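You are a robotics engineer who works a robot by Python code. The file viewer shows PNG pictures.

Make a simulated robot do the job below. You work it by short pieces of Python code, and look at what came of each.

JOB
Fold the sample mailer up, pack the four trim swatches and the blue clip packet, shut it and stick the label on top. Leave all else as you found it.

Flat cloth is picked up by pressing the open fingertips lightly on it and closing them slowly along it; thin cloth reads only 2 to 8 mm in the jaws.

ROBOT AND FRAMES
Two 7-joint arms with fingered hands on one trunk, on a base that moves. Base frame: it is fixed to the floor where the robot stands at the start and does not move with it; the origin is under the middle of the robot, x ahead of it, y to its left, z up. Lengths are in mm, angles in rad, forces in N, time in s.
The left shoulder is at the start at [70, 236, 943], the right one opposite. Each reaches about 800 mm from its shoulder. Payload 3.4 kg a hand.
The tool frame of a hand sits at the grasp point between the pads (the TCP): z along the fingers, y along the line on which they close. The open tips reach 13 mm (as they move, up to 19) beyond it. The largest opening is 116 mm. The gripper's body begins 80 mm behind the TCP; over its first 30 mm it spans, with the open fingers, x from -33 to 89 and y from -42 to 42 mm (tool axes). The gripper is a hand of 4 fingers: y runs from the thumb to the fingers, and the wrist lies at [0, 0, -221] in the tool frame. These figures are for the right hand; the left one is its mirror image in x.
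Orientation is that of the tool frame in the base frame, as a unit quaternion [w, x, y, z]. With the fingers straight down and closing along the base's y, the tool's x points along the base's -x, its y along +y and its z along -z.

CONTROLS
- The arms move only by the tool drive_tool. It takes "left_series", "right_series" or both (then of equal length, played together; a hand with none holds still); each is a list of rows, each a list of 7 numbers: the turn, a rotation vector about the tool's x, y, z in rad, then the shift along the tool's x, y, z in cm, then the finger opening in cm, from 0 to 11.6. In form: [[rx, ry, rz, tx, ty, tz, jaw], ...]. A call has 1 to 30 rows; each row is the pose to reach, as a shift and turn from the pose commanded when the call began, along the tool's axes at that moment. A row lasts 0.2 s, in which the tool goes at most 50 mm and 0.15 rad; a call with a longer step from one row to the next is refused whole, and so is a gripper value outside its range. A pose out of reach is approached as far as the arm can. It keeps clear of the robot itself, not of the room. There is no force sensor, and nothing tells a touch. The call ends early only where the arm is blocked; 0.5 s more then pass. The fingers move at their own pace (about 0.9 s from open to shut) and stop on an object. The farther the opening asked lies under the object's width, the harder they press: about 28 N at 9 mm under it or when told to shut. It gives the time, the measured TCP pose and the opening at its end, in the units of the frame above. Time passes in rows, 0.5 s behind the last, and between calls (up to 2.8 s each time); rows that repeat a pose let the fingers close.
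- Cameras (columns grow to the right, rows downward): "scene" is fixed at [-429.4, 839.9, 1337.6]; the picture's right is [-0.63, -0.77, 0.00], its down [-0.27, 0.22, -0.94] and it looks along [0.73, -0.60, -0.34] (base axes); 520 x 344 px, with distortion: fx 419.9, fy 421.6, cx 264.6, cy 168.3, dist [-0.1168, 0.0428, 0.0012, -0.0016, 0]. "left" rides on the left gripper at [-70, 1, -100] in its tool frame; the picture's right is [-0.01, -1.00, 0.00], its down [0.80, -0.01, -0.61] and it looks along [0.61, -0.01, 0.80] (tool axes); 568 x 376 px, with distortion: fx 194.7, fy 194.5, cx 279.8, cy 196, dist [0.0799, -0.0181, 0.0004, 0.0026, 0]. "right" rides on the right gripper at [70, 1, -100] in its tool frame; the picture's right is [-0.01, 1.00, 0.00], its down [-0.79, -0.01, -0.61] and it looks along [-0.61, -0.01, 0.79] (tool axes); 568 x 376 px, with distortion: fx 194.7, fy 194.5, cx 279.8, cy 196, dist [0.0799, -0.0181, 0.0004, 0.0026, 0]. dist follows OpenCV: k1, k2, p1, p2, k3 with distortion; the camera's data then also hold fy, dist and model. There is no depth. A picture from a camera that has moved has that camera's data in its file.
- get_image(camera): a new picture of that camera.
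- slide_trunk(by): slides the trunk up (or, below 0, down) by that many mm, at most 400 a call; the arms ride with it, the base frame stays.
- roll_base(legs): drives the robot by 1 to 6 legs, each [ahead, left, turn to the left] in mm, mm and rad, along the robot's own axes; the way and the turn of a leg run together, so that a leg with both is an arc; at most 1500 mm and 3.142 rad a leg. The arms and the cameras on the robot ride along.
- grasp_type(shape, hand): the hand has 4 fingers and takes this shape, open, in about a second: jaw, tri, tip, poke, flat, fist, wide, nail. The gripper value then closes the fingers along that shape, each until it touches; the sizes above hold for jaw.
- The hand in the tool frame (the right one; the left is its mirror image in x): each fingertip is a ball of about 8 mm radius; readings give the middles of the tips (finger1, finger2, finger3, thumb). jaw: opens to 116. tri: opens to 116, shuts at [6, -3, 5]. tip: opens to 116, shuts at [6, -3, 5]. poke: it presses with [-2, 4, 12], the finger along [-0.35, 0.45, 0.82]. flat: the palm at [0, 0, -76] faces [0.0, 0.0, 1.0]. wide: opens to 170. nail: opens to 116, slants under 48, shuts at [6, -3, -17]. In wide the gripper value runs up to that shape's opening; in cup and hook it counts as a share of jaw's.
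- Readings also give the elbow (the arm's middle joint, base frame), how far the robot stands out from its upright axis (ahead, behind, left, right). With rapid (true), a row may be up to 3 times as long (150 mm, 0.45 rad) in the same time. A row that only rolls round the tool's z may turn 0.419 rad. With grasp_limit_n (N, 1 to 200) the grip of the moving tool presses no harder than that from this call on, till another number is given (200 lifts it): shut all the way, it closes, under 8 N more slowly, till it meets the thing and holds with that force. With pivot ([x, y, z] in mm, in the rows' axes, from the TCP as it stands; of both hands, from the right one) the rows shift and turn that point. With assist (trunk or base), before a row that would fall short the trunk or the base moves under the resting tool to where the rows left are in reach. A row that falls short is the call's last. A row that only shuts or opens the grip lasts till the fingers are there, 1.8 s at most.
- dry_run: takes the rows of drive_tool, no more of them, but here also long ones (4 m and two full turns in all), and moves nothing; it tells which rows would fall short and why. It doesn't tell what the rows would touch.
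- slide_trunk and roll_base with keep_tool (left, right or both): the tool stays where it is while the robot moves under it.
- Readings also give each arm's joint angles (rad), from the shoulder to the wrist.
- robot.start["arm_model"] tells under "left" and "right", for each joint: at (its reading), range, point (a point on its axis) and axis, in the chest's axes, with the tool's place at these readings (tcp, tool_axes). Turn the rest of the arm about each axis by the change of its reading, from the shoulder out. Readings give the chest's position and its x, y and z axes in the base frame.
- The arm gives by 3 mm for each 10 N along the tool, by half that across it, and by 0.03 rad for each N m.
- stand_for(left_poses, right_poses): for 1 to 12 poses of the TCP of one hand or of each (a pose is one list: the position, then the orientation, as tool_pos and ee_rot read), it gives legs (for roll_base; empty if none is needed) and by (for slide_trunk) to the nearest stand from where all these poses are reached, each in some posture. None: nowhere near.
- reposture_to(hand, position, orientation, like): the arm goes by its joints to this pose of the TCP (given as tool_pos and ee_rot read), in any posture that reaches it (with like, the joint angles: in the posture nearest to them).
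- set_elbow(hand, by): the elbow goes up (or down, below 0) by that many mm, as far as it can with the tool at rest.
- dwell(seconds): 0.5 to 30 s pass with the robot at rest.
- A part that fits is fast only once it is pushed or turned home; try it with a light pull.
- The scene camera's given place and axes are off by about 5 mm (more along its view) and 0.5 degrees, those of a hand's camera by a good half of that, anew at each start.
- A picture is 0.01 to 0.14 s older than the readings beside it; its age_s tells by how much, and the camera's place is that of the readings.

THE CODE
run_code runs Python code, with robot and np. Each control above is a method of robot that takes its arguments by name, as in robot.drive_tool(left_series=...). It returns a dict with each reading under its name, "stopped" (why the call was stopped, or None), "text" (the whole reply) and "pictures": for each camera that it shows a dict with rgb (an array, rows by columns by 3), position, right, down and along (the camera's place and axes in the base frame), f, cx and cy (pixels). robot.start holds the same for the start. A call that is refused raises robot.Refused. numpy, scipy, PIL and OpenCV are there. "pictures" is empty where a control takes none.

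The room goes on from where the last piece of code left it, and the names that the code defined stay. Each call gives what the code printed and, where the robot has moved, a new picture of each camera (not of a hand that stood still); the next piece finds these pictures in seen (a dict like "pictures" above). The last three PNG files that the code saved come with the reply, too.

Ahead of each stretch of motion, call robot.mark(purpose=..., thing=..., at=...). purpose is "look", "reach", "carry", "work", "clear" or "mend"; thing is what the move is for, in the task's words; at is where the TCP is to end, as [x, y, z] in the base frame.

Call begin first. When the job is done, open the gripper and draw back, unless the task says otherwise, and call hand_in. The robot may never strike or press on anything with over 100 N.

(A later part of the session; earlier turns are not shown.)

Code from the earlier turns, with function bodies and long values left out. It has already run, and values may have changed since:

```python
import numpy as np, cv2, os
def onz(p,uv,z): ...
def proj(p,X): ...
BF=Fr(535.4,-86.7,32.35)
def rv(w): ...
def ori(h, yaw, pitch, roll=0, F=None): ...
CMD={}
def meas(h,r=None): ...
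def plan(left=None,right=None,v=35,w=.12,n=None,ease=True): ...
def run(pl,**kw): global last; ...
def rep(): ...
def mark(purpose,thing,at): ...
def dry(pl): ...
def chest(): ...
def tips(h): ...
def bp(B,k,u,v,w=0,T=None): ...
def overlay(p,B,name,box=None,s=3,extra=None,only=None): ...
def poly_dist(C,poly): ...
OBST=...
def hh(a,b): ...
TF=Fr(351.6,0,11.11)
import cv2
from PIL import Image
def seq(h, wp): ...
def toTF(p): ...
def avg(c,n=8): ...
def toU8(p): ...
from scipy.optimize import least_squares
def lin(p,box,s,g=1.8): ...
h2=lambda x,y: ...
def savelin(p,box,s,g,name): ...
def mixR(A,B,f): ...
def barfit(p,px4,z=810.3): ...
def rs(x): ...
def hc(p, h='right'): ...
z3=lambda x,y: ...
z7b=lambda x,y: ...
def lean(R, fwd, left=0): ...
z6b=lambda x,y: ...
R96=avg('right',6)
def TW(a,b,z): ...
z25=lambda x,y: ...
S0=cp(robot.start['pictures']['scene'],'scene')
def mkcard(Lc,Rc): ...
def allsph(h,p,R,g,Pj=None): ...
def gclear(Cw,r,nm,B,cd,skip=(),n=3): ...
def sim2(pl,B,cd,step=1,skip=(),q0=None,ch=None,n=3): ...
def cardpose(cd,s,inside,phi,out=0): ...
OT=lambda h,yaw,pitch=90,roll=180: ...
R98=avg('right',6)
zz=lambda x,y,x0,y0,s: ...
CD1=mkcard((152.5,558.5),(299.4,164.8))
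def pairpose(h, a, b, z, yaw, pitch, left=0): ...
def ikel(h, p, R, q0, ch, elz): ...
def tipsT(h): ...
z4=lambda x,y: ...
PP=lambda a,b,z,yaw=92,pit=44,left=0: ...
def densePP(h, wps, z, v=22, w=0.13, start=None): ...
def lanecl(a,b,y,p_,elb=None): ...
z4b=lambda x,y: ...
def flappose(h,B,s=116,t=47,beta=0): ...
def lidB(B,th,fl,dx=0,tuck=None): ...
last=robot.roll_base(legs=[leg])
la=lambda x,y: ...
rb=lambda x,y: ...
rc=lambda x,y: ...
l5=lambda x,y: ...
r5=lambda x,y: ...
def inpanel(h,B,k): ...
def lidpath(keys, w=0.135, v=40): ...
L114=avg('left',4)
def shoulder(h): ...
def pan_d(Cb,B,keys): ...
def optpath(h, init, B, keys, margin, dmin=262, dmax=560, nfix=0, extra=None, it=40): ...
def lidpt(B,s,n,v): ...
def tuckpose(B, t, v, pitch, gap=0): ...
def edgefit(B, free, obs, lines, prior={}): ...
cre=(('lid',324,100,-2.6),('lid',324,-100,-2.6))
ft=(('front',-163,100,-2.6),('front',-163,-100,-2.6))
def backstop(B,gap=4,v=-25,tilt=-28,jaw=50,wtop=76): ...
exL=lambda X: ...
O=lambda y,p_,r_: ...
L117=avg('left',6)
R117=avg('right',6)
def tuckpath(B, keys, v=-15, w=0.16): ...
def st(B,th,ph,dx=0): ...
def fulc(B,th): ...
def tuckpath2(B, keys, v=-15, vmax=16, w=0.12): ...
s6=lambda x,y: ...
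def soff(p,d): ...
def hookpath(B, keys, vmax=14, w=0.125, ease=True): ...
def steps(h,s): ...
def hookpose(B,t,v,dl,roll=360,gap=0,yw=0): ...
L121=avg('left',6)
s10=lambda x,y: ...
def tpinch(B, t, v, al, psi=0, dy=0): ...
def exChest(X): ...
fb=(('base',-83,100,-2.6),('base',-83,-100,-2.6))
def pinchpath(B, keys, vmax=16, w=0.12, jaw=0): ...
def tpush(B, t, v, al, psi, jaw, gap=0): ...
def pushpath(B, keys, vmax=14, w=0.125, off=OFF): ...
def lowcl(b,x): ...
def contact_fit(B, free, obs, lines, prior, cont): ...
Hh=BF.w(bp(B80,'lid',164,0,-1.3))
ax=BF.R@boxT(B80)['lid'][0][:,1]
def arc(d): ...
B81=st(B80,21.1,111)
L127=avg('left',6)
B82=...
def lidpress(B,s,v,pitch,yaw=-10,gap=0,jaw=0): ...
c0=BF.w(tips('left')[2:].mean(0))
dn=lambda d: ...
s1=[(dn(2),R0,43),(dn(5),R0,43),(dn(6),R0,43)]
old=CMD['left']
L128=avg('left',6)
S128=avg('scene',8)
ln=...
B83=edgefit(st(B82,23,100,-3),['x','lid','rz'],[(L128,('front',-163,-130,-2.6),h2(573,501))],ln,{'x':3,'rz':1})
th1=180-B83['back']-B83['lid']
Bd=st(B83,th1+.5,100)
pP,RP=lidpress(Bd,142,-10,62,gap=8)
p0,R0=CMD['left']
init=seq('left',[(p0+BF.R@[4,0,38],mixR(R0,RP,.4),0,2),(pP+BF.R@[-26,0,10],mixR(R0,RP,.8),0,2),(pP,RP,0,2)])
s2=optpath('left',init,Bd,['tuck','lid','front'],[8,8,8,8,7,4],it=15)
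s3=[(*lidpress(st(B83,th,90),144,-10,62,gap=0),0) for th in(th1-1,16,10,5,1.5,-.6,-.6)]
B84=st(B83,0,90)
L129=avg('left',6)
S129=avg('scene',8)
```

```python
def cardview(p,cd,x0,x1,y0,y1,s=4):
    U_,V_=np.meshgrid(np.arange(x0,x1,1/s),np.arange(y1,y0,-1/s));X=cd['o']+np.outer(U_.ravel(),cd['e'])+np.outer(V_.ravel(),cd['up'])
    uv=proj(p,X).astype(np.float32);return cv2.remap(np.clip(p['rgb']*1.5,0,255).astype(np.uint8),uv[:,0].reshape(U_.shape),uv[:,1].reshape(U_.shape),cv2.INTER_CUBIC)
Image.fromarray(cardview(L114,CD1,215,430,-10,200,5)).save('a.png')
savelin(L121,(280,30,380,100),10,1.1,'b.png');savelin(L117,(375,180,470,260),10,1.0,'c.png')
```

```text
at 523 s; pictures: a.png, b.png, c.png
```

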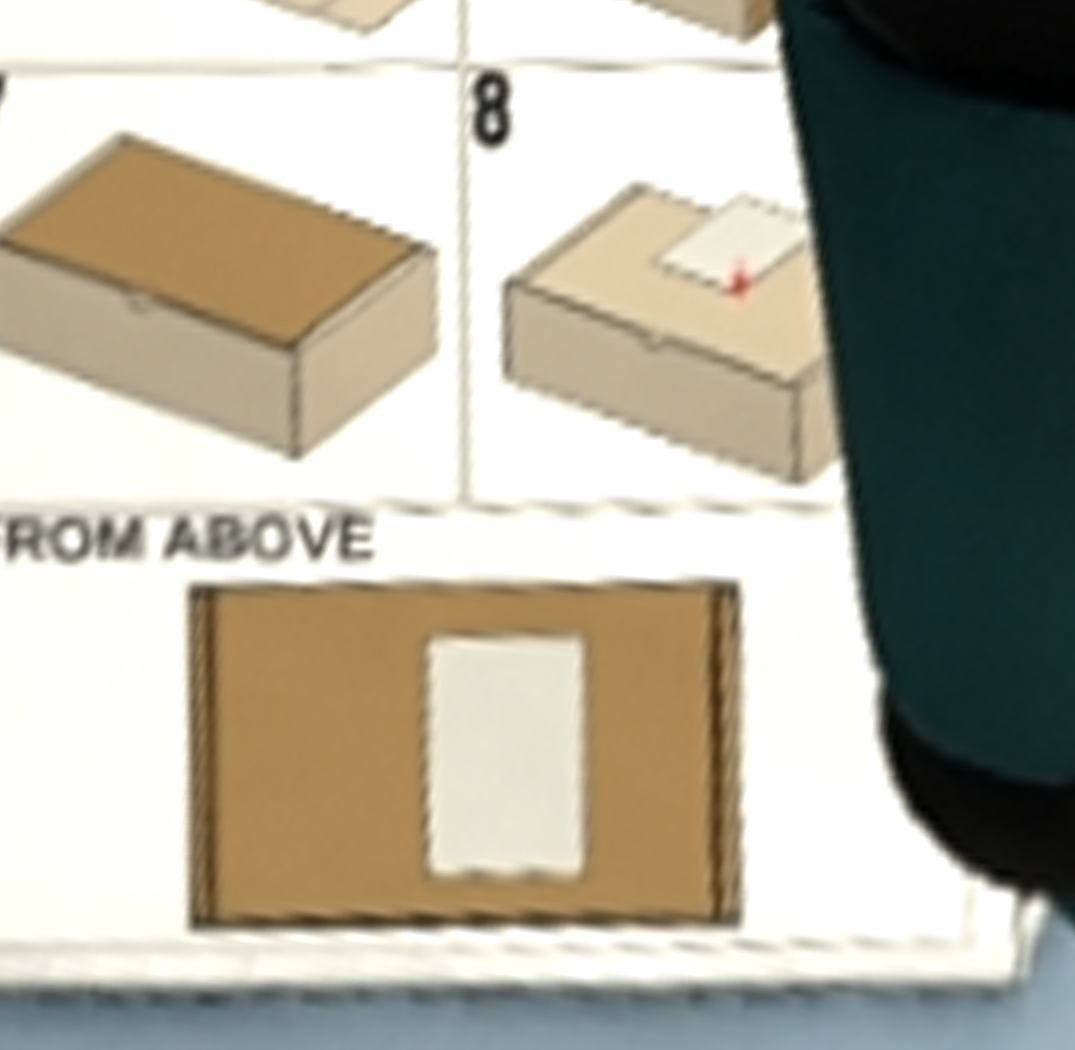

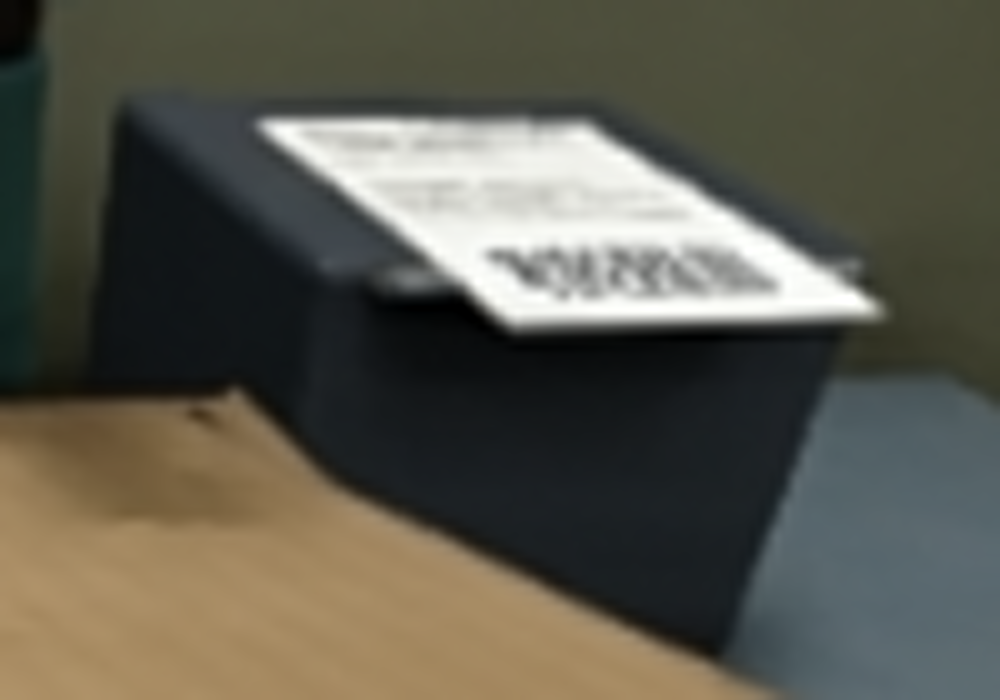

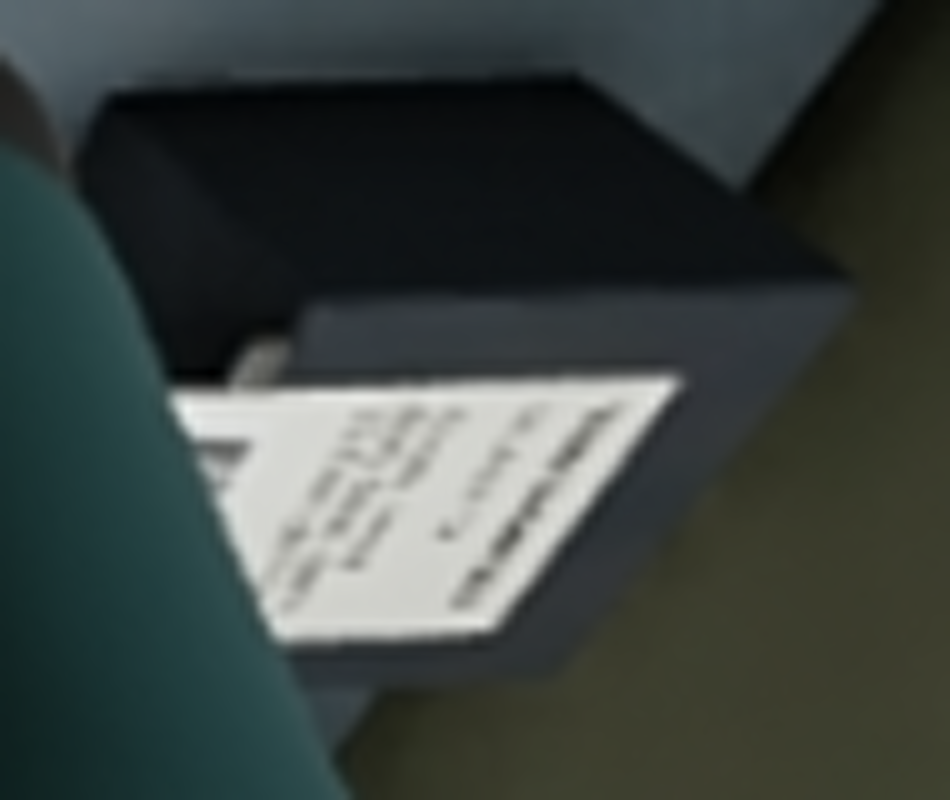

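```python
zb=lambda x,y:zz(x,y,280,30,10);zc=lambda x,y:zz(x,y,375,180,10);zr=lambda x,y:zz(x,y,380,150,5)
LOB=[(L121,'FL',zb(257,121)),(L121,'FR',zb(587,119)),(L121,'NL',zb(510,333)),(L121,'NR',zb(885,317)),(L117,'FL',zc(686,376)),(L117,'FR',zc(494,631)),(hc(R98),'FL',zr(697,862)),(hc(R117),'NR',h2(400,410)),(hc(R117),'NL',h2(528,391)),(hc(R117),'FL',h2(541,452)),(hc(R96),'NR',h2(673,134))]
def labcorn(x):
    F=TF.R@rv(np.radians([0,0,x[3]]))@rv(np.radians([0,x[4],0]));c=TW(*x[:3]);return {k:c+F@[s1*x[5]/2,s2*x[6]/2,0] for k,s1,s2 in(('NL',-1,1),('NR',-1,-1),('FL',1,1),('FR',1,-1))}
def labfit(LOB,x0):
    f=lambda x:np.r_[np.ravel([proj(p,labcorn(x)[k])[0]-uv for p,k,uv in LOB]),(x[5]-116)/3,(x[6]-75)/3,x[4]/3]
    s=least_squares(f,x0,loss='soft_l1');print(s.x.round(1),np.abs(s.fun[:-3]).reshape(-1,2).max(1).round(1));return s.x
xl=labfit(LOB,[485,-385,872,0,0,116,75]);print({k:np.r_[toTF(v)[:2],v[2]].round(1) for k,v in labcorn(xl).items()})
print('disp corners',[toTF(onz(L117,zc(*k),xl[2]-1)).round(1) for k in((305,302),(858,283),(558,677))],'lip',[toTF(onz(hc(R98),zr(*k),xl[2]-1)).round(1) for k in((667,308),(595,375),(800,327))],[toTF(onz(L117,zc(*k),xl[2]-1)).round(1) for k in((247,345),(290,340))])
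```

```text
[ 480.6 -386.4  877.1    0.1   -0.9  115.6   76.7] [0.9 0.6 1.2 0.8 0.4 0.2 0.1 0.9 0.5 0.7 0.1]
{'NL': array([ 422.8, -348.2,  876.3]), 'NR': array([ 422.8, -424.8,  876.3]), 'FL': array([ 538.4, -348. ,  878. ]), 'FR': array([ 538.4, -424.7,  878. ])}
disp corners [array([ 454.4, -326.2,   74.1]), array([ 561.7, -326.1,   74.1]), array([ 565.3, -444.8,   74.1])] lip [array([ 448.7, -435.3,   74.1]), array([ 456.7, -434.4,   74.1]), array([ 448.7, -423.2,   74.1])] [array([ 447.8, -336.9,   74.1]), array([ 455.8, -336. ,   74.1])]
at 523 s; pictures: none, as the robot has not moved
```

```python
Sn=avg('scene',10)
im=np.concatenate([np.concatenate([np.array(lin(p_,b_,10,1.3)) for b_ in((108,255,148,290),(195,185,235,220))],1) for p_ in(S0,Sn)],0);Image.fromarray(im).save('a.png')
```

```text
at 523 s; pictures: a.png
```

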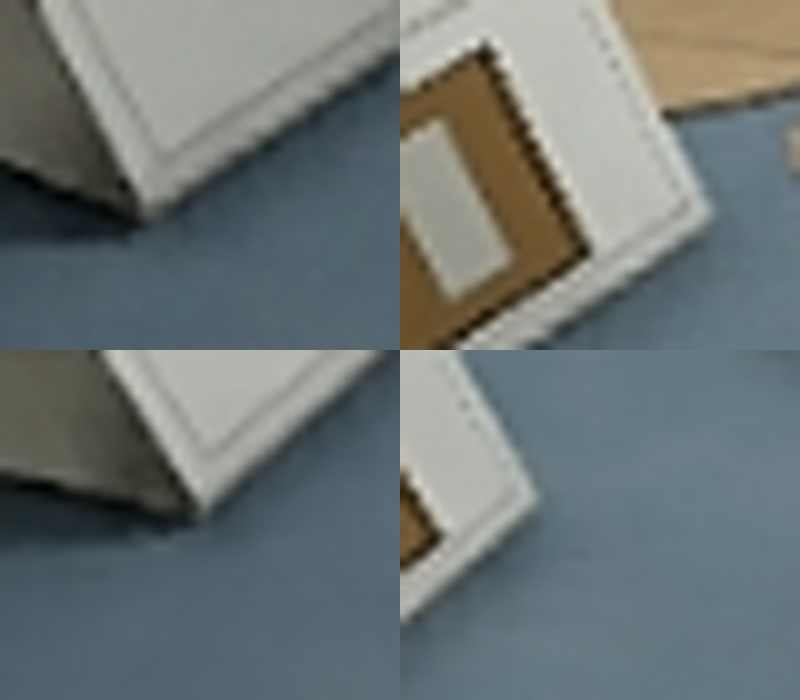

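```python
c0L=toTF(onz(S0,zz(146,216,108,255,10),803))[:2];c0R=toTF(onz(S0,zz(315,212,195,185,10),803))[:2];c1L=toTF(onz(Sn,zz(203,163,108,255,10),803))[:2];c1R=toTF(onz(Sn,zz(142,147,195,185,10),803))[:2]
print(c0L,c0R,c1L,c1R)
CD0=mkcard(np.array([152.5,558.5])+c0L-c1L,np.array([299.4,164.8])+c0R-c1R)
def cardpose2(cd,s,inside,phi=45,al=27,out=0):
    f,a=np.radians([phi,al]);d=np.cos(f)*cd['e']+np.sin(f)*cd['up'];c=-np.sin(f)*cd['e']+np.cos(f)*cd['up'];z=-(d*np.cos(a)+cd['n']*np.sin(a));x=-c;R=np.c_[x,np.cross(z,x),z]
    return cd['o']+cd['e']*(cd['L']-inside+out)+cd['up']*s-1.5*cd['n']-5*z,R
print('n',CD1['n']@TF.R)
pC,RC=cardpose2(CD1,85,25);pC0,RC0=cardpose2(CD1,88,25,out=58)
p0,R0=CMD['left']
plL=plan(left=[(p0+[0,0,30],R0,0,16),(TW(255,-20,965),mixR(R0,RC,.4),36,40),(pC0+[0,0,25]+TF.R@[0,-25,0],mixR(R0,RC,.9),36,40),(pC0,RC,36,25)],w=.12)
sim2(plL,B84,CD1,2,n=2)
for cd in(CD1,CD0):
    p,R=cardpose2(cd,85,25);q,e,Pj=ikel('left',p,R,plL and np.array([1.4,.6,-1.6,1.2,1.5,-1.7,-2.4]),chest(),1100);print(TF.l(p).round(),q.round(2),round(e),gclear(*allsph('left',p,R,36,Pj),B84,cd,n=3))
LB=labcorn(xl);OBST['label']=([BF.l(LB[k])[:2] for k in('NL','FL','FR','NR')],73,77);OBST['disp']=([BF.l(TW(a,b,801))[:2] for a,b in((448,-326),(565,-326),(565,-446),(448,-446))],0,75)
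RLb=ori('right',xl[3],6,90,TF);tipL=TW(434,xl[1],876.5);pLb=tipL-5*RLb[:,2];pLb0=pLb-TF.R@[42,0,-6]
def exObs(X):
    C=BF.l(X);return np.min([np.hypot(poly_dist(C,poly),np.maximum(np.maximum(z0-C[:,2],C[:,2]-z1),0)) for k,(poly,z0,z1) in OBST.items()],0)-6
p0,R0=CMD['right']
init=seq('right',[(p0+BF.R@[8,-12,22],R0,50,2),(p0+BF.R@[6,-60,75],mixR(R0,RLb,.2),40,3),(TW(372,-340,950),mixR(R0,RLb,.6),36,5),(pLb0+[0,0,22]-TF.R@[6,0,0],mixR(R0,RLb,.92),36,4),(pLb0,RLb,36,2)])
sRl=optpath('right',init,B84,['lid','back','sideR','topR'],[2,4,7]+[14]*(len(init)-4)+[8],dmax=568,extra=exObs,it=15)
sim2({'right':sRl},B84,CD1,2,n=2);print(steps('right',sRl),len(sRl),len(plL['left']))
N=max(len(sRl),len(plL['left']));pad=lambda s,N:s+[s[-1]]*(N-len(s));pl={'left':pad(plL['left'],N),'right':pad(sRl,N)}
print([hh(a,b)[0] for a,b in zip(pl['left'],pl['right'])]);dry(pl)
```

```text
[142.7 579.2] [226.5 161.2] [151.2 558.5] [302.7 161.5]
n [-0.81323347 -0.30343916  0.4966    ]
l 0 [ 216. -148.  108.] [ 1.41  0.32 -1.53  1.94  0.94 -1.55 -1.72] 0 0.0 d 375.0 elb [ 97. 175. 293.] [(4.8, 'lid', 'tipc+'), (8.3, 'tuck', 'tipb+')]
l 2 [ 218. -143.  135.] [ 1.69  0.3  -1.68  1.9   1.2  -1.45 -1.66] 0 0.0 d 383.0 elb [100. 169. 364.] [(24.7, 'lid', 'tipb+'), (25.8, 'tuck', 'tipb+')]
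l 4 [239. -68. 158.] [ 1.84  0.4  -1.76  1.82  1.45 -1.52 -1.86] 0 0.0 d 400.0 elb [ 87. 195. 400.] [(47.8, 'lid', 'tipb+'), (50.7, 'tuck', 'tipb+')]
l 6 [270.   8. 160.] [ 1.87  0.44 -1.84  1.65  1.54 -1.62 -2.08] 0 0.0 d 434.0 elb [ 82. 208. 406.] [(49.9, 'topL', 'tipb+'), (51.1, 'sideL', 'tipb+')]
l 8 [320.  71. 136.] [ 1.78  0.36 -1.9   1.28  1.5  -1.7  -2.34] 0 0.0 d 497.0 elb [ 94. 186. 382.] [(63.3, 'sideL', 'tipb-'), (63.7, 'topL', 'tipb-')]
l 10 [354. 122. 104.] [ 1.61  0.18 -1.89  0.79  1.37 -1.78 -2.61] 0 0.0 d 555.0 elb [106. 138. 337.] [(42.3, 'card', 'tipc+'), (78.7, 'table', 'tipb-')]
l 12 [354. 147.  79.] [ 1.5   0.1  -1.84  0.56  1.24 -1.8  -2.73] 0 0.0 d 570.0 elb [106. 115. 308.] [(14.9, 'card', 'tipc+'), (51.5, 'table', 'tipb-')]
[332. 201.  76.] [ 1.43  0.39 -1.63  0.93  1.04 -1.89 -2.67] 0 [(3.3, 'card', 'proc-'), (48.9, 'table', 'tipb-'), (118.3, 'topL', 'wrist')]
[261. 196.  76.] [ 1.41  0.7  -1.63  1.56  1.03 -1.97 -2.51] 0 [(3.3, 'card', 'proc-'), (48.9, 'table', 'tipb-'), (113.9, 'topL', 'flange')]
r 0 [ 393. -169.   75.] [ 1.43  0.19 -1.48  0.71  1.77 -1.27 -1.24] 0 0.0 d 561.0 elb [ 102. -380.  301.] [(1.6, 'back', 'tipc+'), (2.6, 'lid', 'disc+')]
r 2 [ 393. -192.  106.] [ 1.45  0.31 -1.41  1.01  1.47 -1.32 -1.18] 0 0.0 d 533.0 elb [  98. -412.  309.] [(9.3, 'lid', 'tipc+'), (9.8, 'back', 'tipc+')]
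r 4 [ 388. -227.  135.] [ 1.5   0.47 -1.45  1.32  1.28 -1.33 -1.16] 0 0.0 d 492.0 elb [  87. -454.  322.] [(26.8, 'lid', 'tipc+'), (28.0, 'back', 'tipc+')]
r 6 [ 382. -271.  144.] [ 1.51  0.64 -1.5   1.59  1.06 -1.31 -1.19] 0 0.0 d 446.0 elb [  67. -496.  324.] [(28.9, 'topR', 'tipc+'), (29.8, 'lid', 'tipc+')]
r 8 [ 375. -317.  147.] [ 1.44  0.81 -1.5   1.82  0.78 -1.28 -1.26] 0 0.0 d 401.0 elb [  37. -536.  311.] [(46.9, 'topR', 'midc+'), (47.0, 'sideR', 'disc+')]
r 10 [ 374. -352.  137.] [ 1.27  0.95 -1.45  1.95  0.44 -1.19 -1.34] 0 0.0 d 373.0 elb [   5. -563.  287.] [(44.9, 'topR', 'knub+'), (45.0, 'sideR', 'knub+')]
r 12 [ 379. -376.  114.] [ 1.04  1.02 -1.39  1.95  0.02 -1.03 -1.37] 0 0.0 d 371.0 elb [ -24. -575.  257.] [(39.6, 'label', 'tipb+'), (55.3, 'sideR', 'knub+')]
r 14 [ 385. -386.   90.] [ 0.82  1.02 -1.32  1.85 -0.45 -0.86 -1.29] 0 0.0 d 394.0 elb [ -43. -575.  228.] [(29.9, 'label', 'tipb+'), (36.1, 'table', 'knuc+')]
r 15 [ 387. -386.   81.] [ 0.73  1.   -1.28  1.77 -0.7  -0.8  -1.22] 0 0.0 d 410.0 elb [ -50. -571.  214.] [(24.1, 'table', 'knuc+'), (30.2, 'label', 'tipb+')]
(0.144, 24) 16 13
[68, 70, 63, 78, 98, 103, 113, 140, 181, 226, 264, 294, 314, 326, 330, 332]
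rows 16 every row is in reach
at 523 s; pictures: scene
```

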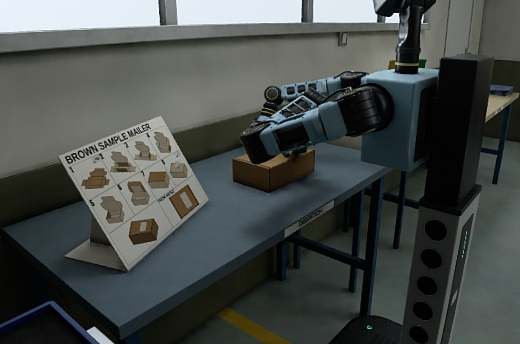

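```python
mark('reach','label (right hand); instruction card, to set it back (left hand)',pLb0)
r=run(pl,grasp_limit_n=200)
L130=avg('left',6);R130=avg('right',6);S130=avg('scene',10)
def drawX(p,Xs,name,box,s,g=1.):
    im=np.array(lin(p,box,s,g)).copy()
    for X in Xs:
        X=np.array(X);X=np.concatenate([np.linspace(a,b,8) for a,b in zip(X,X[1:])]);uv=proj(p,X);ok=uv[:,0]>-5000;uv=(uv-box[:2]+.5)*s-.5
        for i in range(len(X)-1):
            if ok[i] and ok[i+1]: cv2.line(im,tuple((uv[i]*16).round().astype(int)),tuple((uv[i+1]*16).round().astype(int)),(255,0,0),1,cv2.LINE_AA,4)
    Image.fromarray(im).save(name)
cardX=lambda cd:[cd['o'],cd['o']+420*cd['e'],cd['o']+420*cd['e']+302*cd['up']]
drawX(L130,[cardX(CD1)],'l.png',(0,0,568,376),2);drawX(hc(R130),[[LB[k] for k in('NL','FL','FR','NR','NL')]],'r.png',(170,40,400,280),4,1.3);savelin(S130,(215,115,335,205),9,1.6,'s.png')
print(tipsT('right'))
```

```text
t 528.0
left F [235.3 261.8  76.9] err [-0.4  1.1 -2.1] rot [ 0.    -0.004  0.003] gap 35.0 q [ 1.51  0.12 -1.86  0.61  1.26 -1.8  -2.7 ] elb [-12. 235. 311.]
right F [ 271.1 -272.7   81.8] err [ 2.  -0.3  0.8] rot [-0.003 -0.006 -0.004] gap 36.3 q [ 1.44  0.94 -2.15  1.78 -0.59 -1.03 -0.87] elb [-110. -450.  292.]
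[[ 391.1 -405.5  857.6]
 [ 390.3 -368.2  857.8]
 [ 396.5 -368.4  909.8]
 [ 396.8 -405.1  909.5]]
at 528 s; pictures: scene, right, left, l.png, r.png, s.png
```

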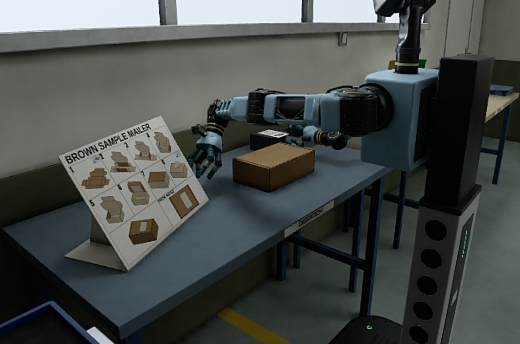

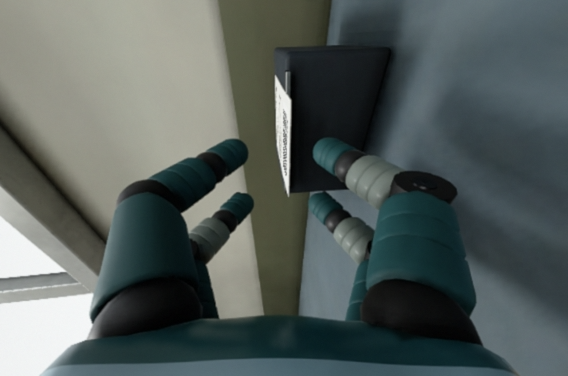

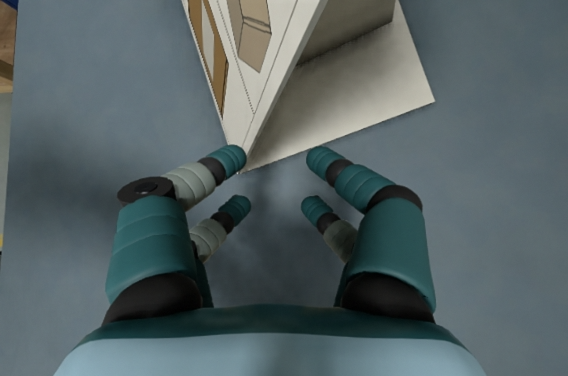

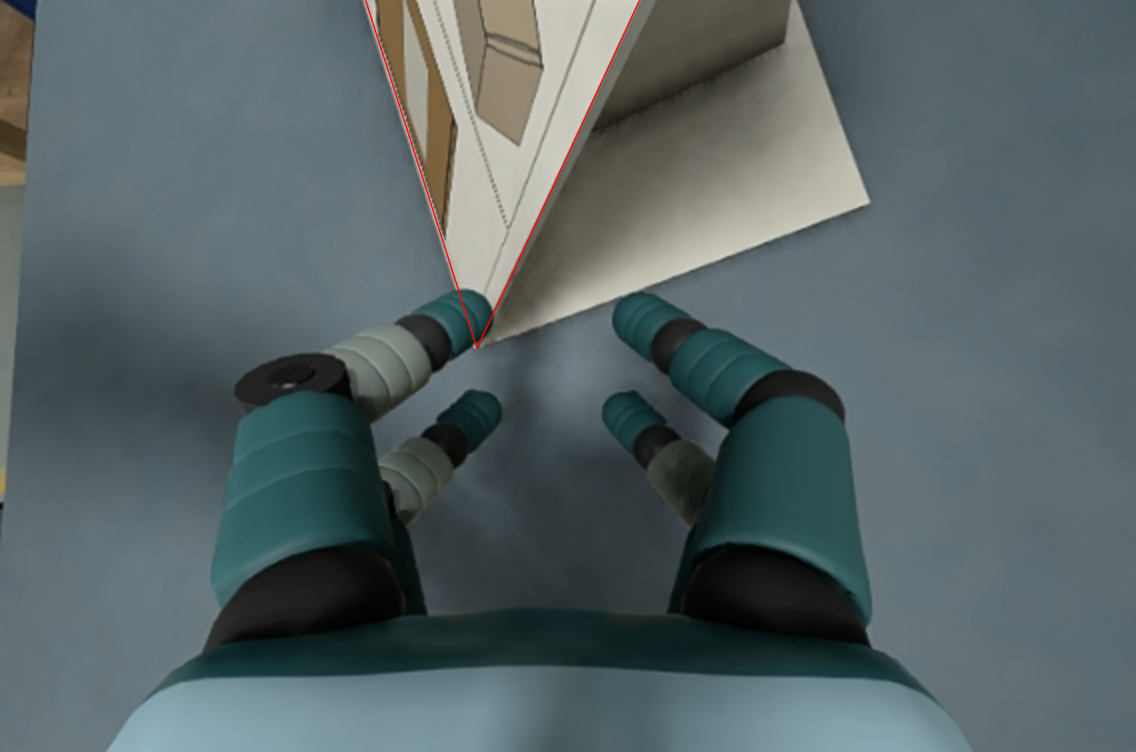

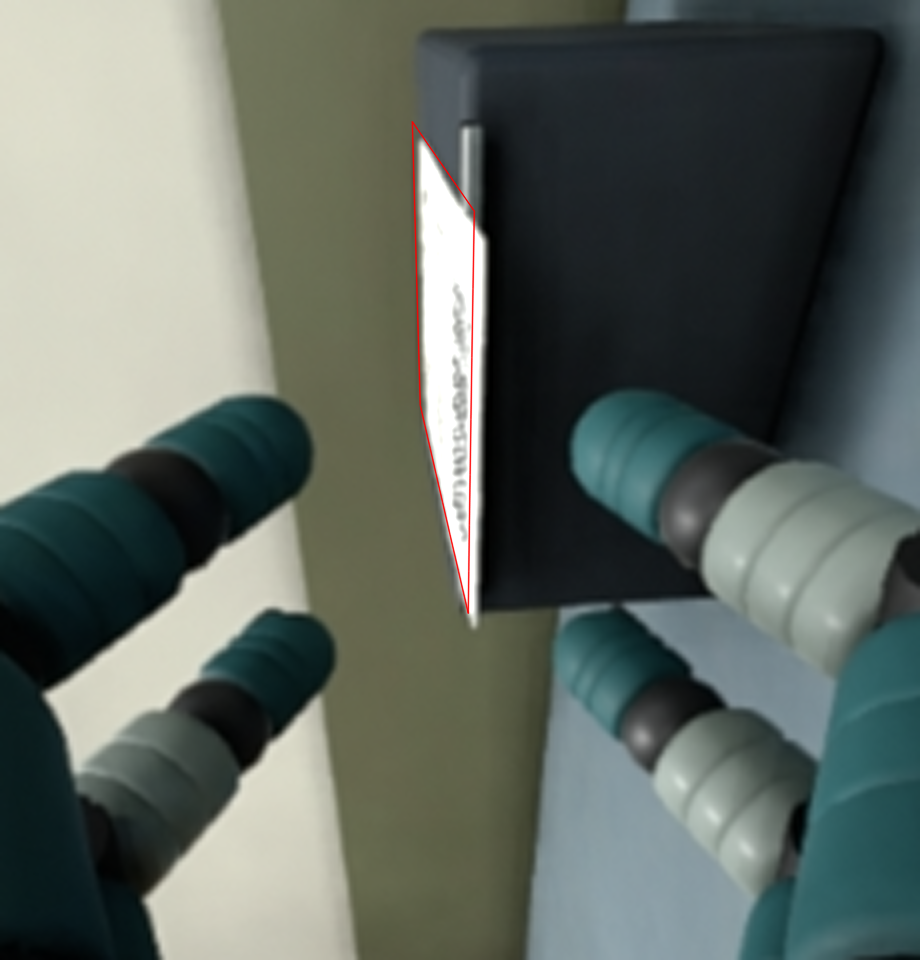

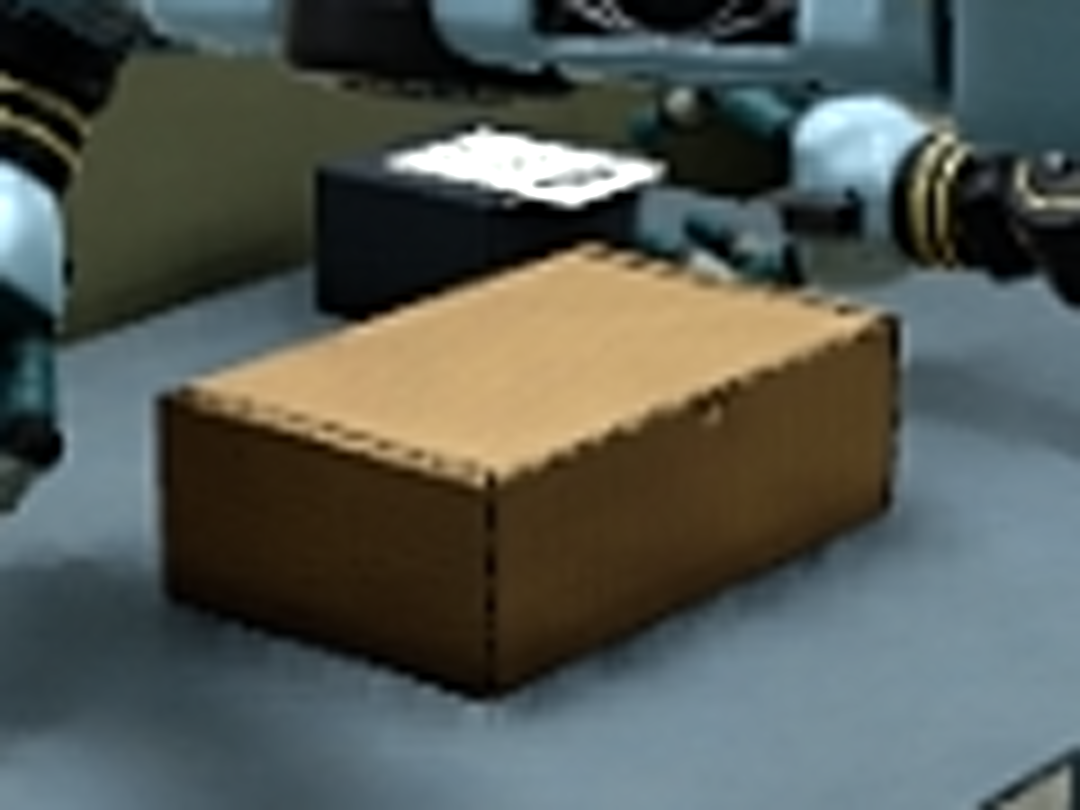

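```python
import inspect
Ps=avg('scene',8);Pl=avg('left',6);Pr=avg('right',8)
savelin(Ps,(0,0,520,344),2,1.0,'s.png');savelin(Pl,(0,0,568,376),2,1.0,'l.png');savelin(Pr,(0,0,568,376),2,1.0,'r.png')
rep()
```

```text
t 528.0
left F [235.3 261.8  76.9] err [-0.4  1.1 -2.1] rot [ 0.    -0.004  0.003] gap 35.0 q [ 1.51  0.12 -1.86  0.61  1.26 -1.8  -2.7 ] elb [-12. 235. 311.]
right F [ 271.1 -272.7   81.8] err [ 2.  -0.3  0.8] rot [-0.003 -0.006 -0.004] gap 36.3 q [ 1.44  0.94 -2.15  1.78 -0.59 -1.03 -0.87] elb [-110. -450.  292.]
at 528 s; pictures: s.png, l.png, r.png
```

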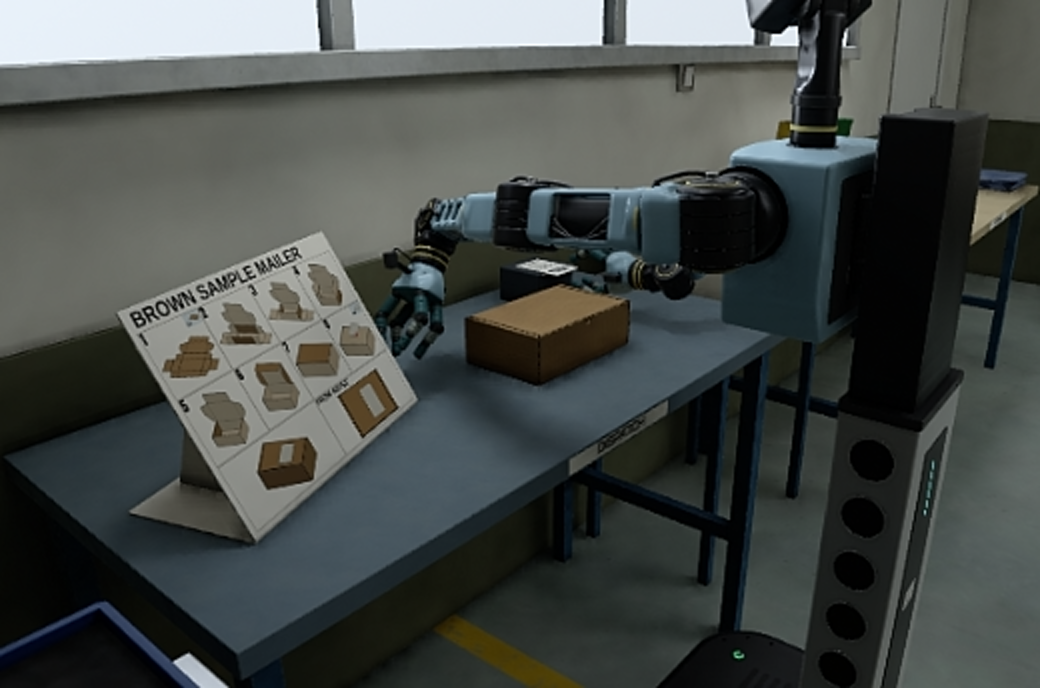

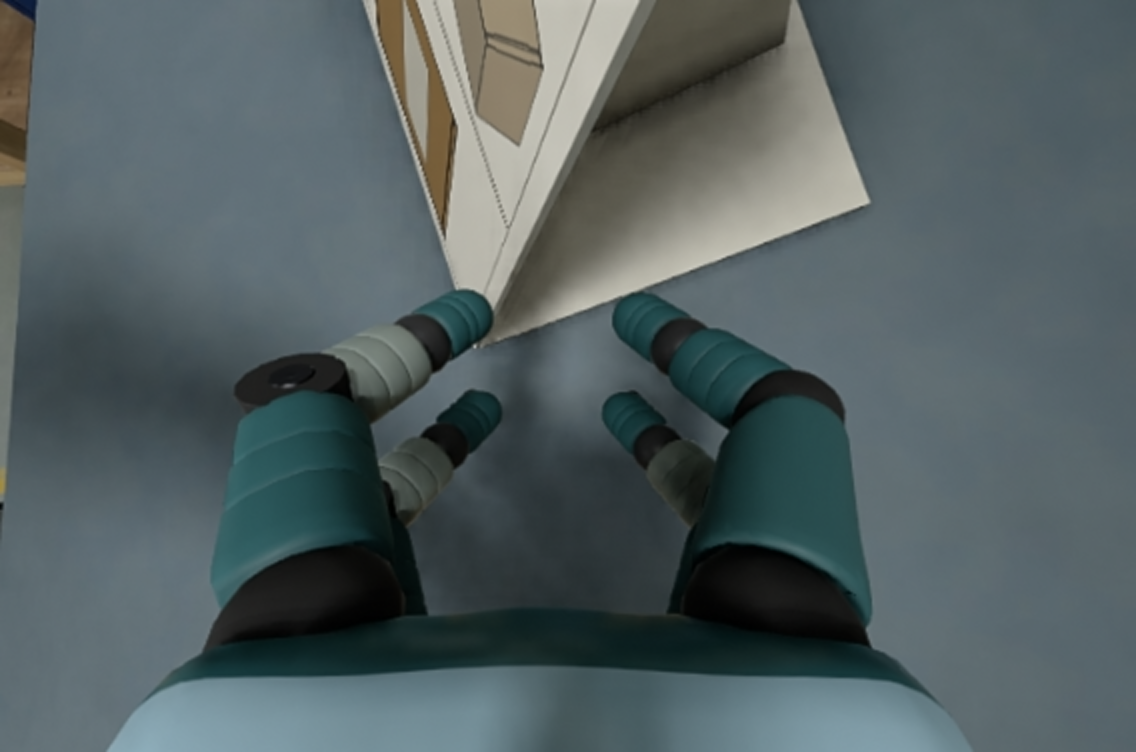

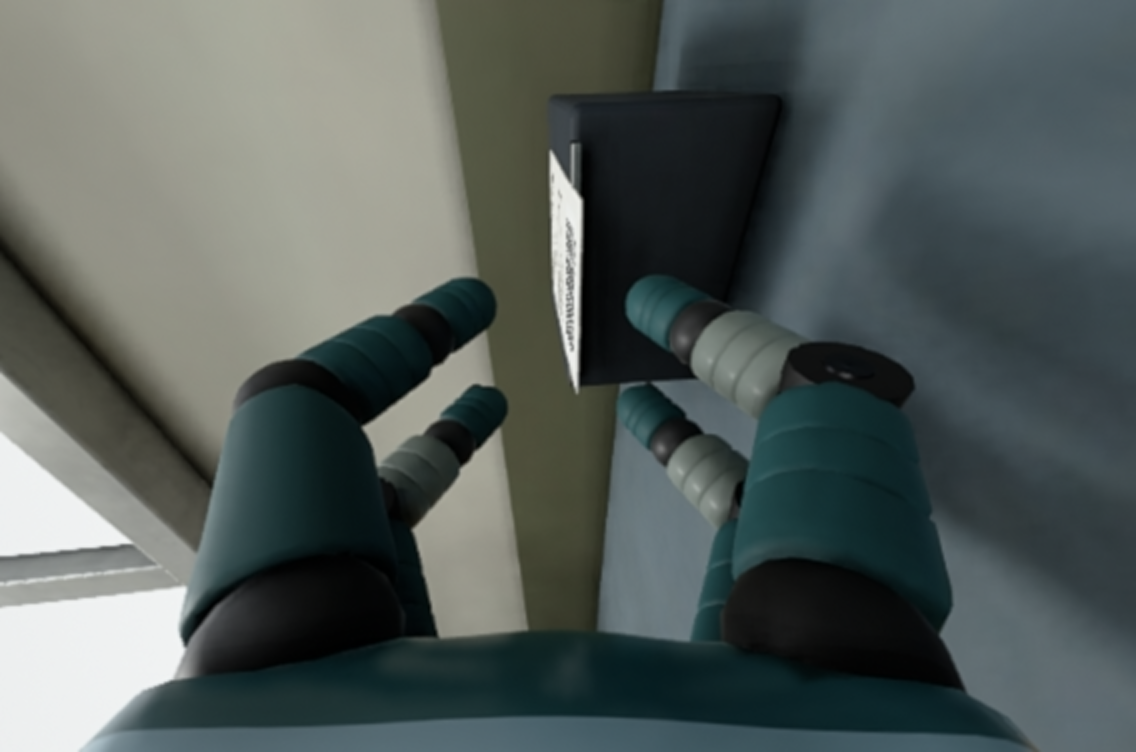

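```python
Prc=hc(Pr)
box=(240,50,350,220)
drawX(Prc,[[LB['NL'],LB['NR'],LB['FR'],LB['FL'],LB['NL']]],'r.png',np.array(box),7,1.0)
savelin(Pr,box,7,1.0,'r2.png')
for k in LB: print(k,proj(Prc,LB[k]).round(1),proj(Pr,LB[k]).round(1))
print(tipsT('right'),tipsT('left'))
p,R=meas('right');X=np.array(last['right_fingertips'])@R.T+p
print(proj(Prc,X).round(1))
drawX(Pl,[cardX(CD1)],'l.png',np.array((140,0,440,260)),3,1.0)
```

```text
NL [[286.6 192.8]] [[287.6 197.9]]
NR [[288.1  92.3]] [[289.5 101. ]]
FL [[274.6 140.8]] [[275.3 144.5]]
FR [[272.6  69.9]] [[273.6  75.2]]
[[ 391.1 -405.5  857.6]
 [ 390.3 -368.2  857.8]
 [ 396.5 -368.4  909.8]
 [ 396.8 -405.1  909.5]] [[329.2 164.3 891. ]
 [326.2 134.4 868.6]
 [377.6 136.5 858.7]
 [380.  165.5 882.1]]
[[328.1 142.1]
 [320.1 196.1]
 [242.6 195.4]
 [234.7 143.6]]
at 528 s; pictures: r.png, r2.png, l.png
```

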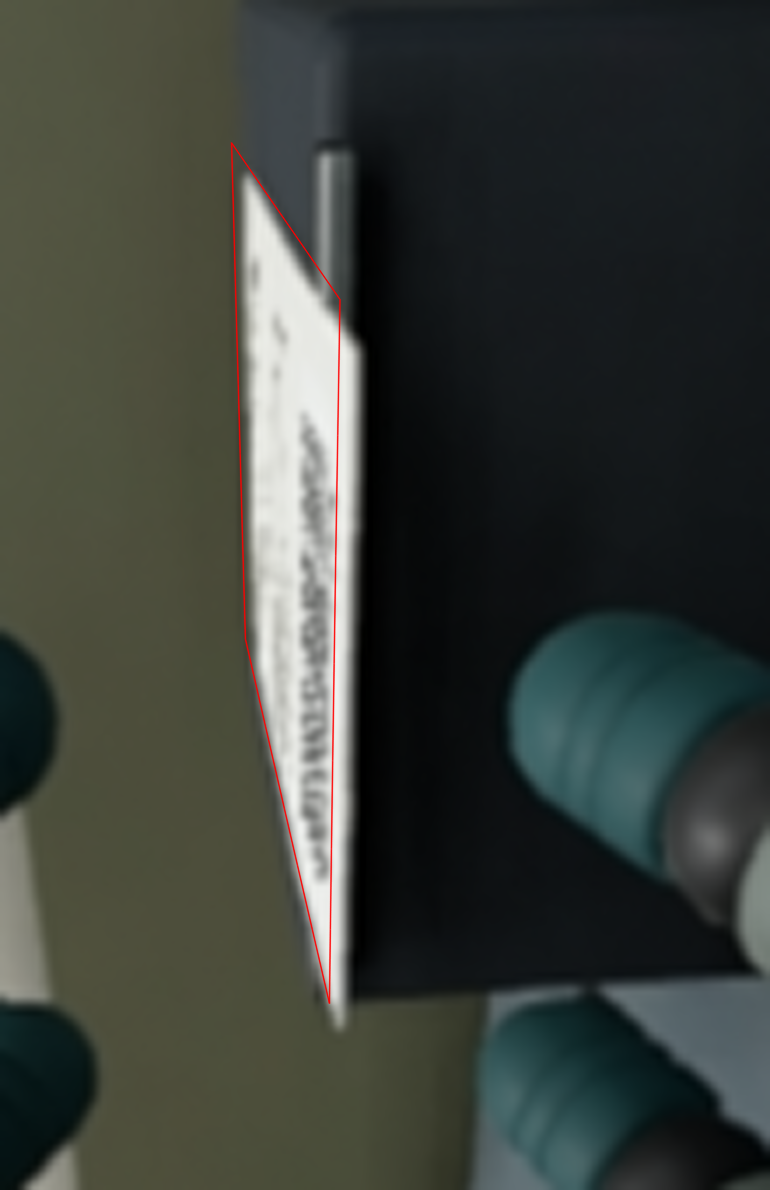

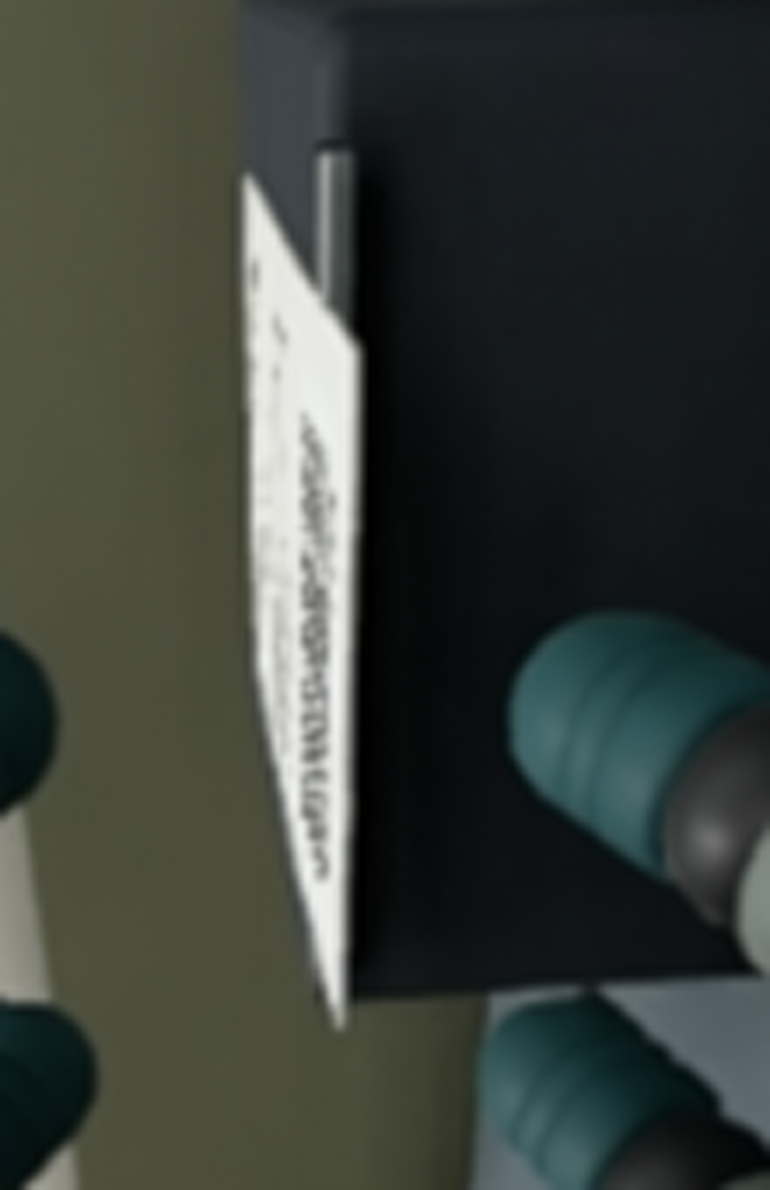

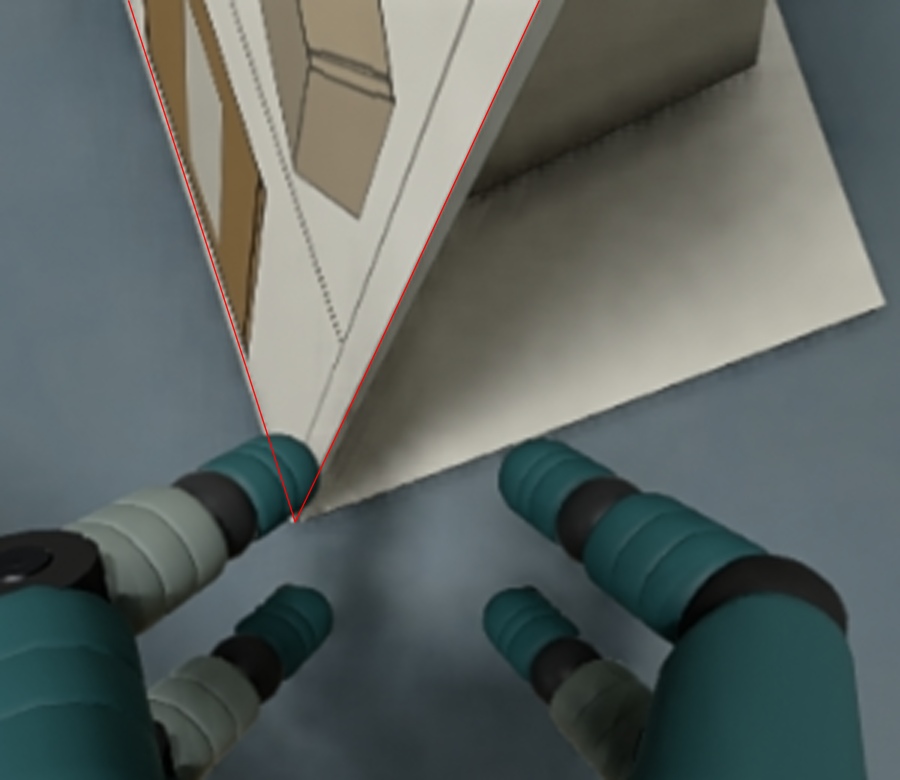

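```python
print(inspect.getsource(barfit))
print([ (k,uv,np.round(TF.l(np.array(p['position'])))) for p,k,uv in LOB])
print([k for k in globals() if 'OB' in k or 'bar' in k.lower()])
```

```text
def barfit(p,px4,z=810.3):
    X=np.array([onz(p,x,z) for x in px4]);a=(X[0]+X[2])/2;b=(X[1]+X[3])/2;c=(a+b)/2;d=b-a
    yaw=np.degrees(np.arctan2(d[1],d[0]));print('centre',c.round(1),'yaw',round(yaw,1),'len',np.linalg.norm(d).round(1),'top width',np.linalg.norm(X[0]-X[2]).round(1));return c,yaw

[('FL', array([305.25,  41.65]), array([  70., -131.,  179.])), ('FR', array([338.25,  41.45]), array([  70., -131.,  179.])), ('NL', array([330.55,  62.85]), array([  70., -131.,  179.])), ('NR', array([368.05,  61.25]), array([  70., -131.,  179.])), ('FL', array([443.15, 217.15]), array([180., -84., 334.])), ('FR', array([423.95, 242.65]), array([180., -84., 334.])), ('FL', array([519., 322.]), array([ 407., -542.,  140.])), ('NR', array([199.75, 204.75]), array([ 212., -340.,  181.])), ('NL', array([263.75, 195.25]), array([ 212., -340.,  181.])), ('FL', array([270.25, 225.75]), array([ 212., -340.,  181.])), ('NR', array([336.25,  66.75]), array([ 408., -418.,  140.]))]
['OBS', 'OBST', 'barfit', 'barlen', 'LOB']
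at 528 s; pictures: none, as the robot has not moved
```

```python
box=(240,50,350,220)
px=lambda x,y:np.array([box[0]+(x+.5)/7-.5,box[1]+(y+.5)/7-.5])
new=[('NR',px(361,347)),('NL',px(343,1032)),('FR',px(245,172)),('FL',px(256,672))]
for P_ in (Pr,Prc):
    x_=labfit(LOB+[(P_,k,uv) for k,uv in new],xl);print('near edge a',x_[0]-x_[5]/2)
# label alone from this view with size known
for P_ in (Pr,Prc):
    f=lambda x:np.r_[np.ravel([proj(P_,labcorn(np.r_[x,0,115.6,76.7])[k])[0]-uv for k,uv in new])]
    s=least_squares(f,xl[:4]);print(s.x.round(1),s.fun.round(1))
print(OBST)
```

```text
[ 480.7 -386.5  876.6   -0.    -1.2  115.2   77.1] [0.7 0.5 0.7 0.4 0.5 0.4 0.3 1.3 1.1 0.8 0.5 1.3 0.7 0.8 1.1]
near edge a 423.12885142601436
[ 480.8 -385.6  876.2    0.7   -1.   116.5   76.9] [1.2 1.5 0.5 0.6 0.7 0.7 0.9 1.6 1.7 1.2 0.8 6.9 3.5 2.9 3.8]
near edge a 422.5381763175281
[ 479.4 -387.4  875.9    0.5] [-0.8 -0.3 -0.3  0.6  1.   0.6  0.9 -1.1]
[ 478.  -382.9  875.1    0.5] [-0.8 -0.3 -0.3  0.6  1.   0.6  0.9 -1.1]
{'table': ([array([-117.9936398 ,  786.60401423]), array([-118.01294734, -500.51408432]), array([ 488.18860085, -501.34050753]), array([488.40060162, 786.75885008])], -40, -0.3), 'disp': ([array([ 330., -212.]), array([ 447., -212.]), array([ 447., -332.]), array([ 330., -332.])], 0, 75), 'label': ([array([ 304.76903684, -234.15077963]), array([ 420.3622074 , -234.02931098]), array([ 420.44279644, -310.72022619]), array([ 304.84962588, -310.84169484])], 73, 77)}
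at 528 s; pictures: none, as the robot has not moved
```

```python
pLb=TW(431.5,-385.3,874.3)-5*RLb[:,2]
print(TF.l(pLb),pLb)
plA=plan(left=[(pC,RC,36,20)],right=[(pLb,RLb,36,14)])
print(len(plA['left']))
sim2(plA,B84,CD1,1,('label',),n=3);dry(plA)
def cdmix(t):
    a0=np.arctan2(CD1['e'][1],CD1['e'][0]);a1=np.arctan2(CD0['e'][1],CD0['e'][0]);Rz=rv(np.array([0,0,(a1-a0)*t]));cd={k:(Rz@v if k in('e','up','nb','n') else v) for k,v in CD1.items()};cd['o']=CD1['o']*(1-t)+CD0['o']*t;return cd
sC=[(*cardpose2(cdmix(t),85,25),0) for t in np.linspace(0,1,6)]
q=sim2({'left':sC},B84,lambda i:cdmix(i/5),1,('card',))
```

```text
[ 426.52739327 -385.30522536   72.82264232] [ 844.37957268 -295.89529676  874.82264232]
4
l 0 [350. 156.  79.] [ 1.51  0.16 -1.86  0.65  1.26 -1.8  -2.69] 0 0.0 d 565.0 elb [106. 131. 312.] [(12.2, 'card', 'tipc+'), (51.1, 'table', 'tipb-'), (89.0, 'sideL', 'flange')]
l 1 [343. 174.  78.] [ 1.54  0.25 -1.89  0.78  1.29 -1.8  -2.65] 0 0.0 d 555.0 elb [103. 157. 318.] [(12.2, 'card', 'tipc+'), (50.2, 'table', 'tipb-'), (100.1, 'sideL', 'flange')]
l 2 [336. 192.  77.] [ 1.56  0.33 -1.92  0.89  1.3  -1.78 -2.63] 0 0.0 d 546.0 elb [100. 179. 324.] [(11.5, 'card', 'proc-'), (49.3, 'table', 'tipb-'), (112.8, 'sideL', 'flange')]
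l 3 [332. 201.  76.] [ 1.57  0.37 -1.93  0.93  1.31 -1.78 -2.62] 0 0.0 d 542.0 elb [ 97. 188. 326.] [(3.3, 'card', 'proc-'), (48.9, 'table', 'tipb-'), (118.3, 'topL', 'wrist')]
r 0 [ 394. -386.   80.] [ 1.09  0.99 -1.72  1.74 -0.65 -0.9  -1.04] 0 0.0 d 416.0 elb [ -18. -570.  253.] [(22.8, 'table', 'knuc+'), (44.1, 'disp', 'tipc+'), (67.3, 'sideR', 'wrist')]
r 1 [ 407. -386.   77.] [ 0.95  0.96 -1.53  1.68 -0.68 -0.83 -1.1 ] 0 0.0 d 428.0 elb [ -22. -564.  233.] [(20.0, 'table', 'knuc+'), (30.9, 'disp', 'tipc+'), (65.3, 'sideR', 'wrist')]
r 2 [ 420. -385.   74.] [ 0.88  0.92 -1.41  1.62 -0.69 -0.77 -1.14] 0 0.0 d 440.0 elb [ -22. -557.  219.] [(17.3, 'table', 'knuc+'), (17.8, 'disp', 'tipc+'), (64.5, 'sideR', 'wrist')]
r 3 [ 427. -385.   73.] [ 0.83  0.89 -1.34  1.58 -0.7  -0.74 -1.17] 0 0.0 d 447.0 elb [ -22. -552.  210.] [(11.2, 'disp', 'tipc+'), (15.9, 'table', 'knuc+'), (64.1, 'sideR', 'wrist')]
rows 4 every row is in reach
l 0 [332. 201.  76.] [ 1.57  0.37 -1.92  0.93  1.3  -1.78 -2.62] 0 0.0 d 542.0 elb [ 97. 189. 325.] [(51.9, 'table', 'tipb-'), (118.3, 'topL', 'wrist'), (118.6, 'sideL', 'wrist')]
l 1 [318. 199.  76.] [ 1.61  0.43 -1.96  1.09  1.32 -1.77 -2.57] 0 0.0 d 524.0 elb [ 92. 206. 335.] [(51.9, 'table', 'tipb-'), (116.8, 'topL', 'wrist'), (117.1, 'sideL', 'wrist')]
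l 2 [304. 198.  76.] [ 1.64  0.49 -1.99  1.22  1.33 -1.77 -2.52] 0 0.0 d 506.0 elb [ 86. 220. 342.] [(51.9, 'table', 'tipb-'), (115.6, 'topL', 'wrist'), (115.8, 'sideL', 'flange')]
l 3 [290. 197.  76.] [ 1.67  0.54 -2.01  1.35  1.33 -1.76 -2.48] 0 0.0 d 487.0 elb [ 80. 233. 348.] [(51.9, 'table', 'tipb-'), (114.8, 'topL', 'flange'), (114.9, 'sideL', 'flange')]
l 4 [276. 196.  76.] [ 1.69  0.59 -2.03  1.46  1.32 -1.76 -2.45] 0 0.0 d 469.0 elb [ 74. 245. 353.] [(51.9, 'table', 'tipb-'), (114.2, 'sideL', 'flange'), (114.2, 'topL', 'flange')]
l 5 [261. 196.  76.] [ 1.72  0.63 -2.04  1.56  1.31 -1.76 -2.42] 0 0.0 d 450.0 elb [ 67. 256. 357.] [(51.9, 'table', 'tipb-'), (113.9, 'topL', 'flange'), (114.0, 'sideL', 'flange')]
at 528 s; pictures: scene
```

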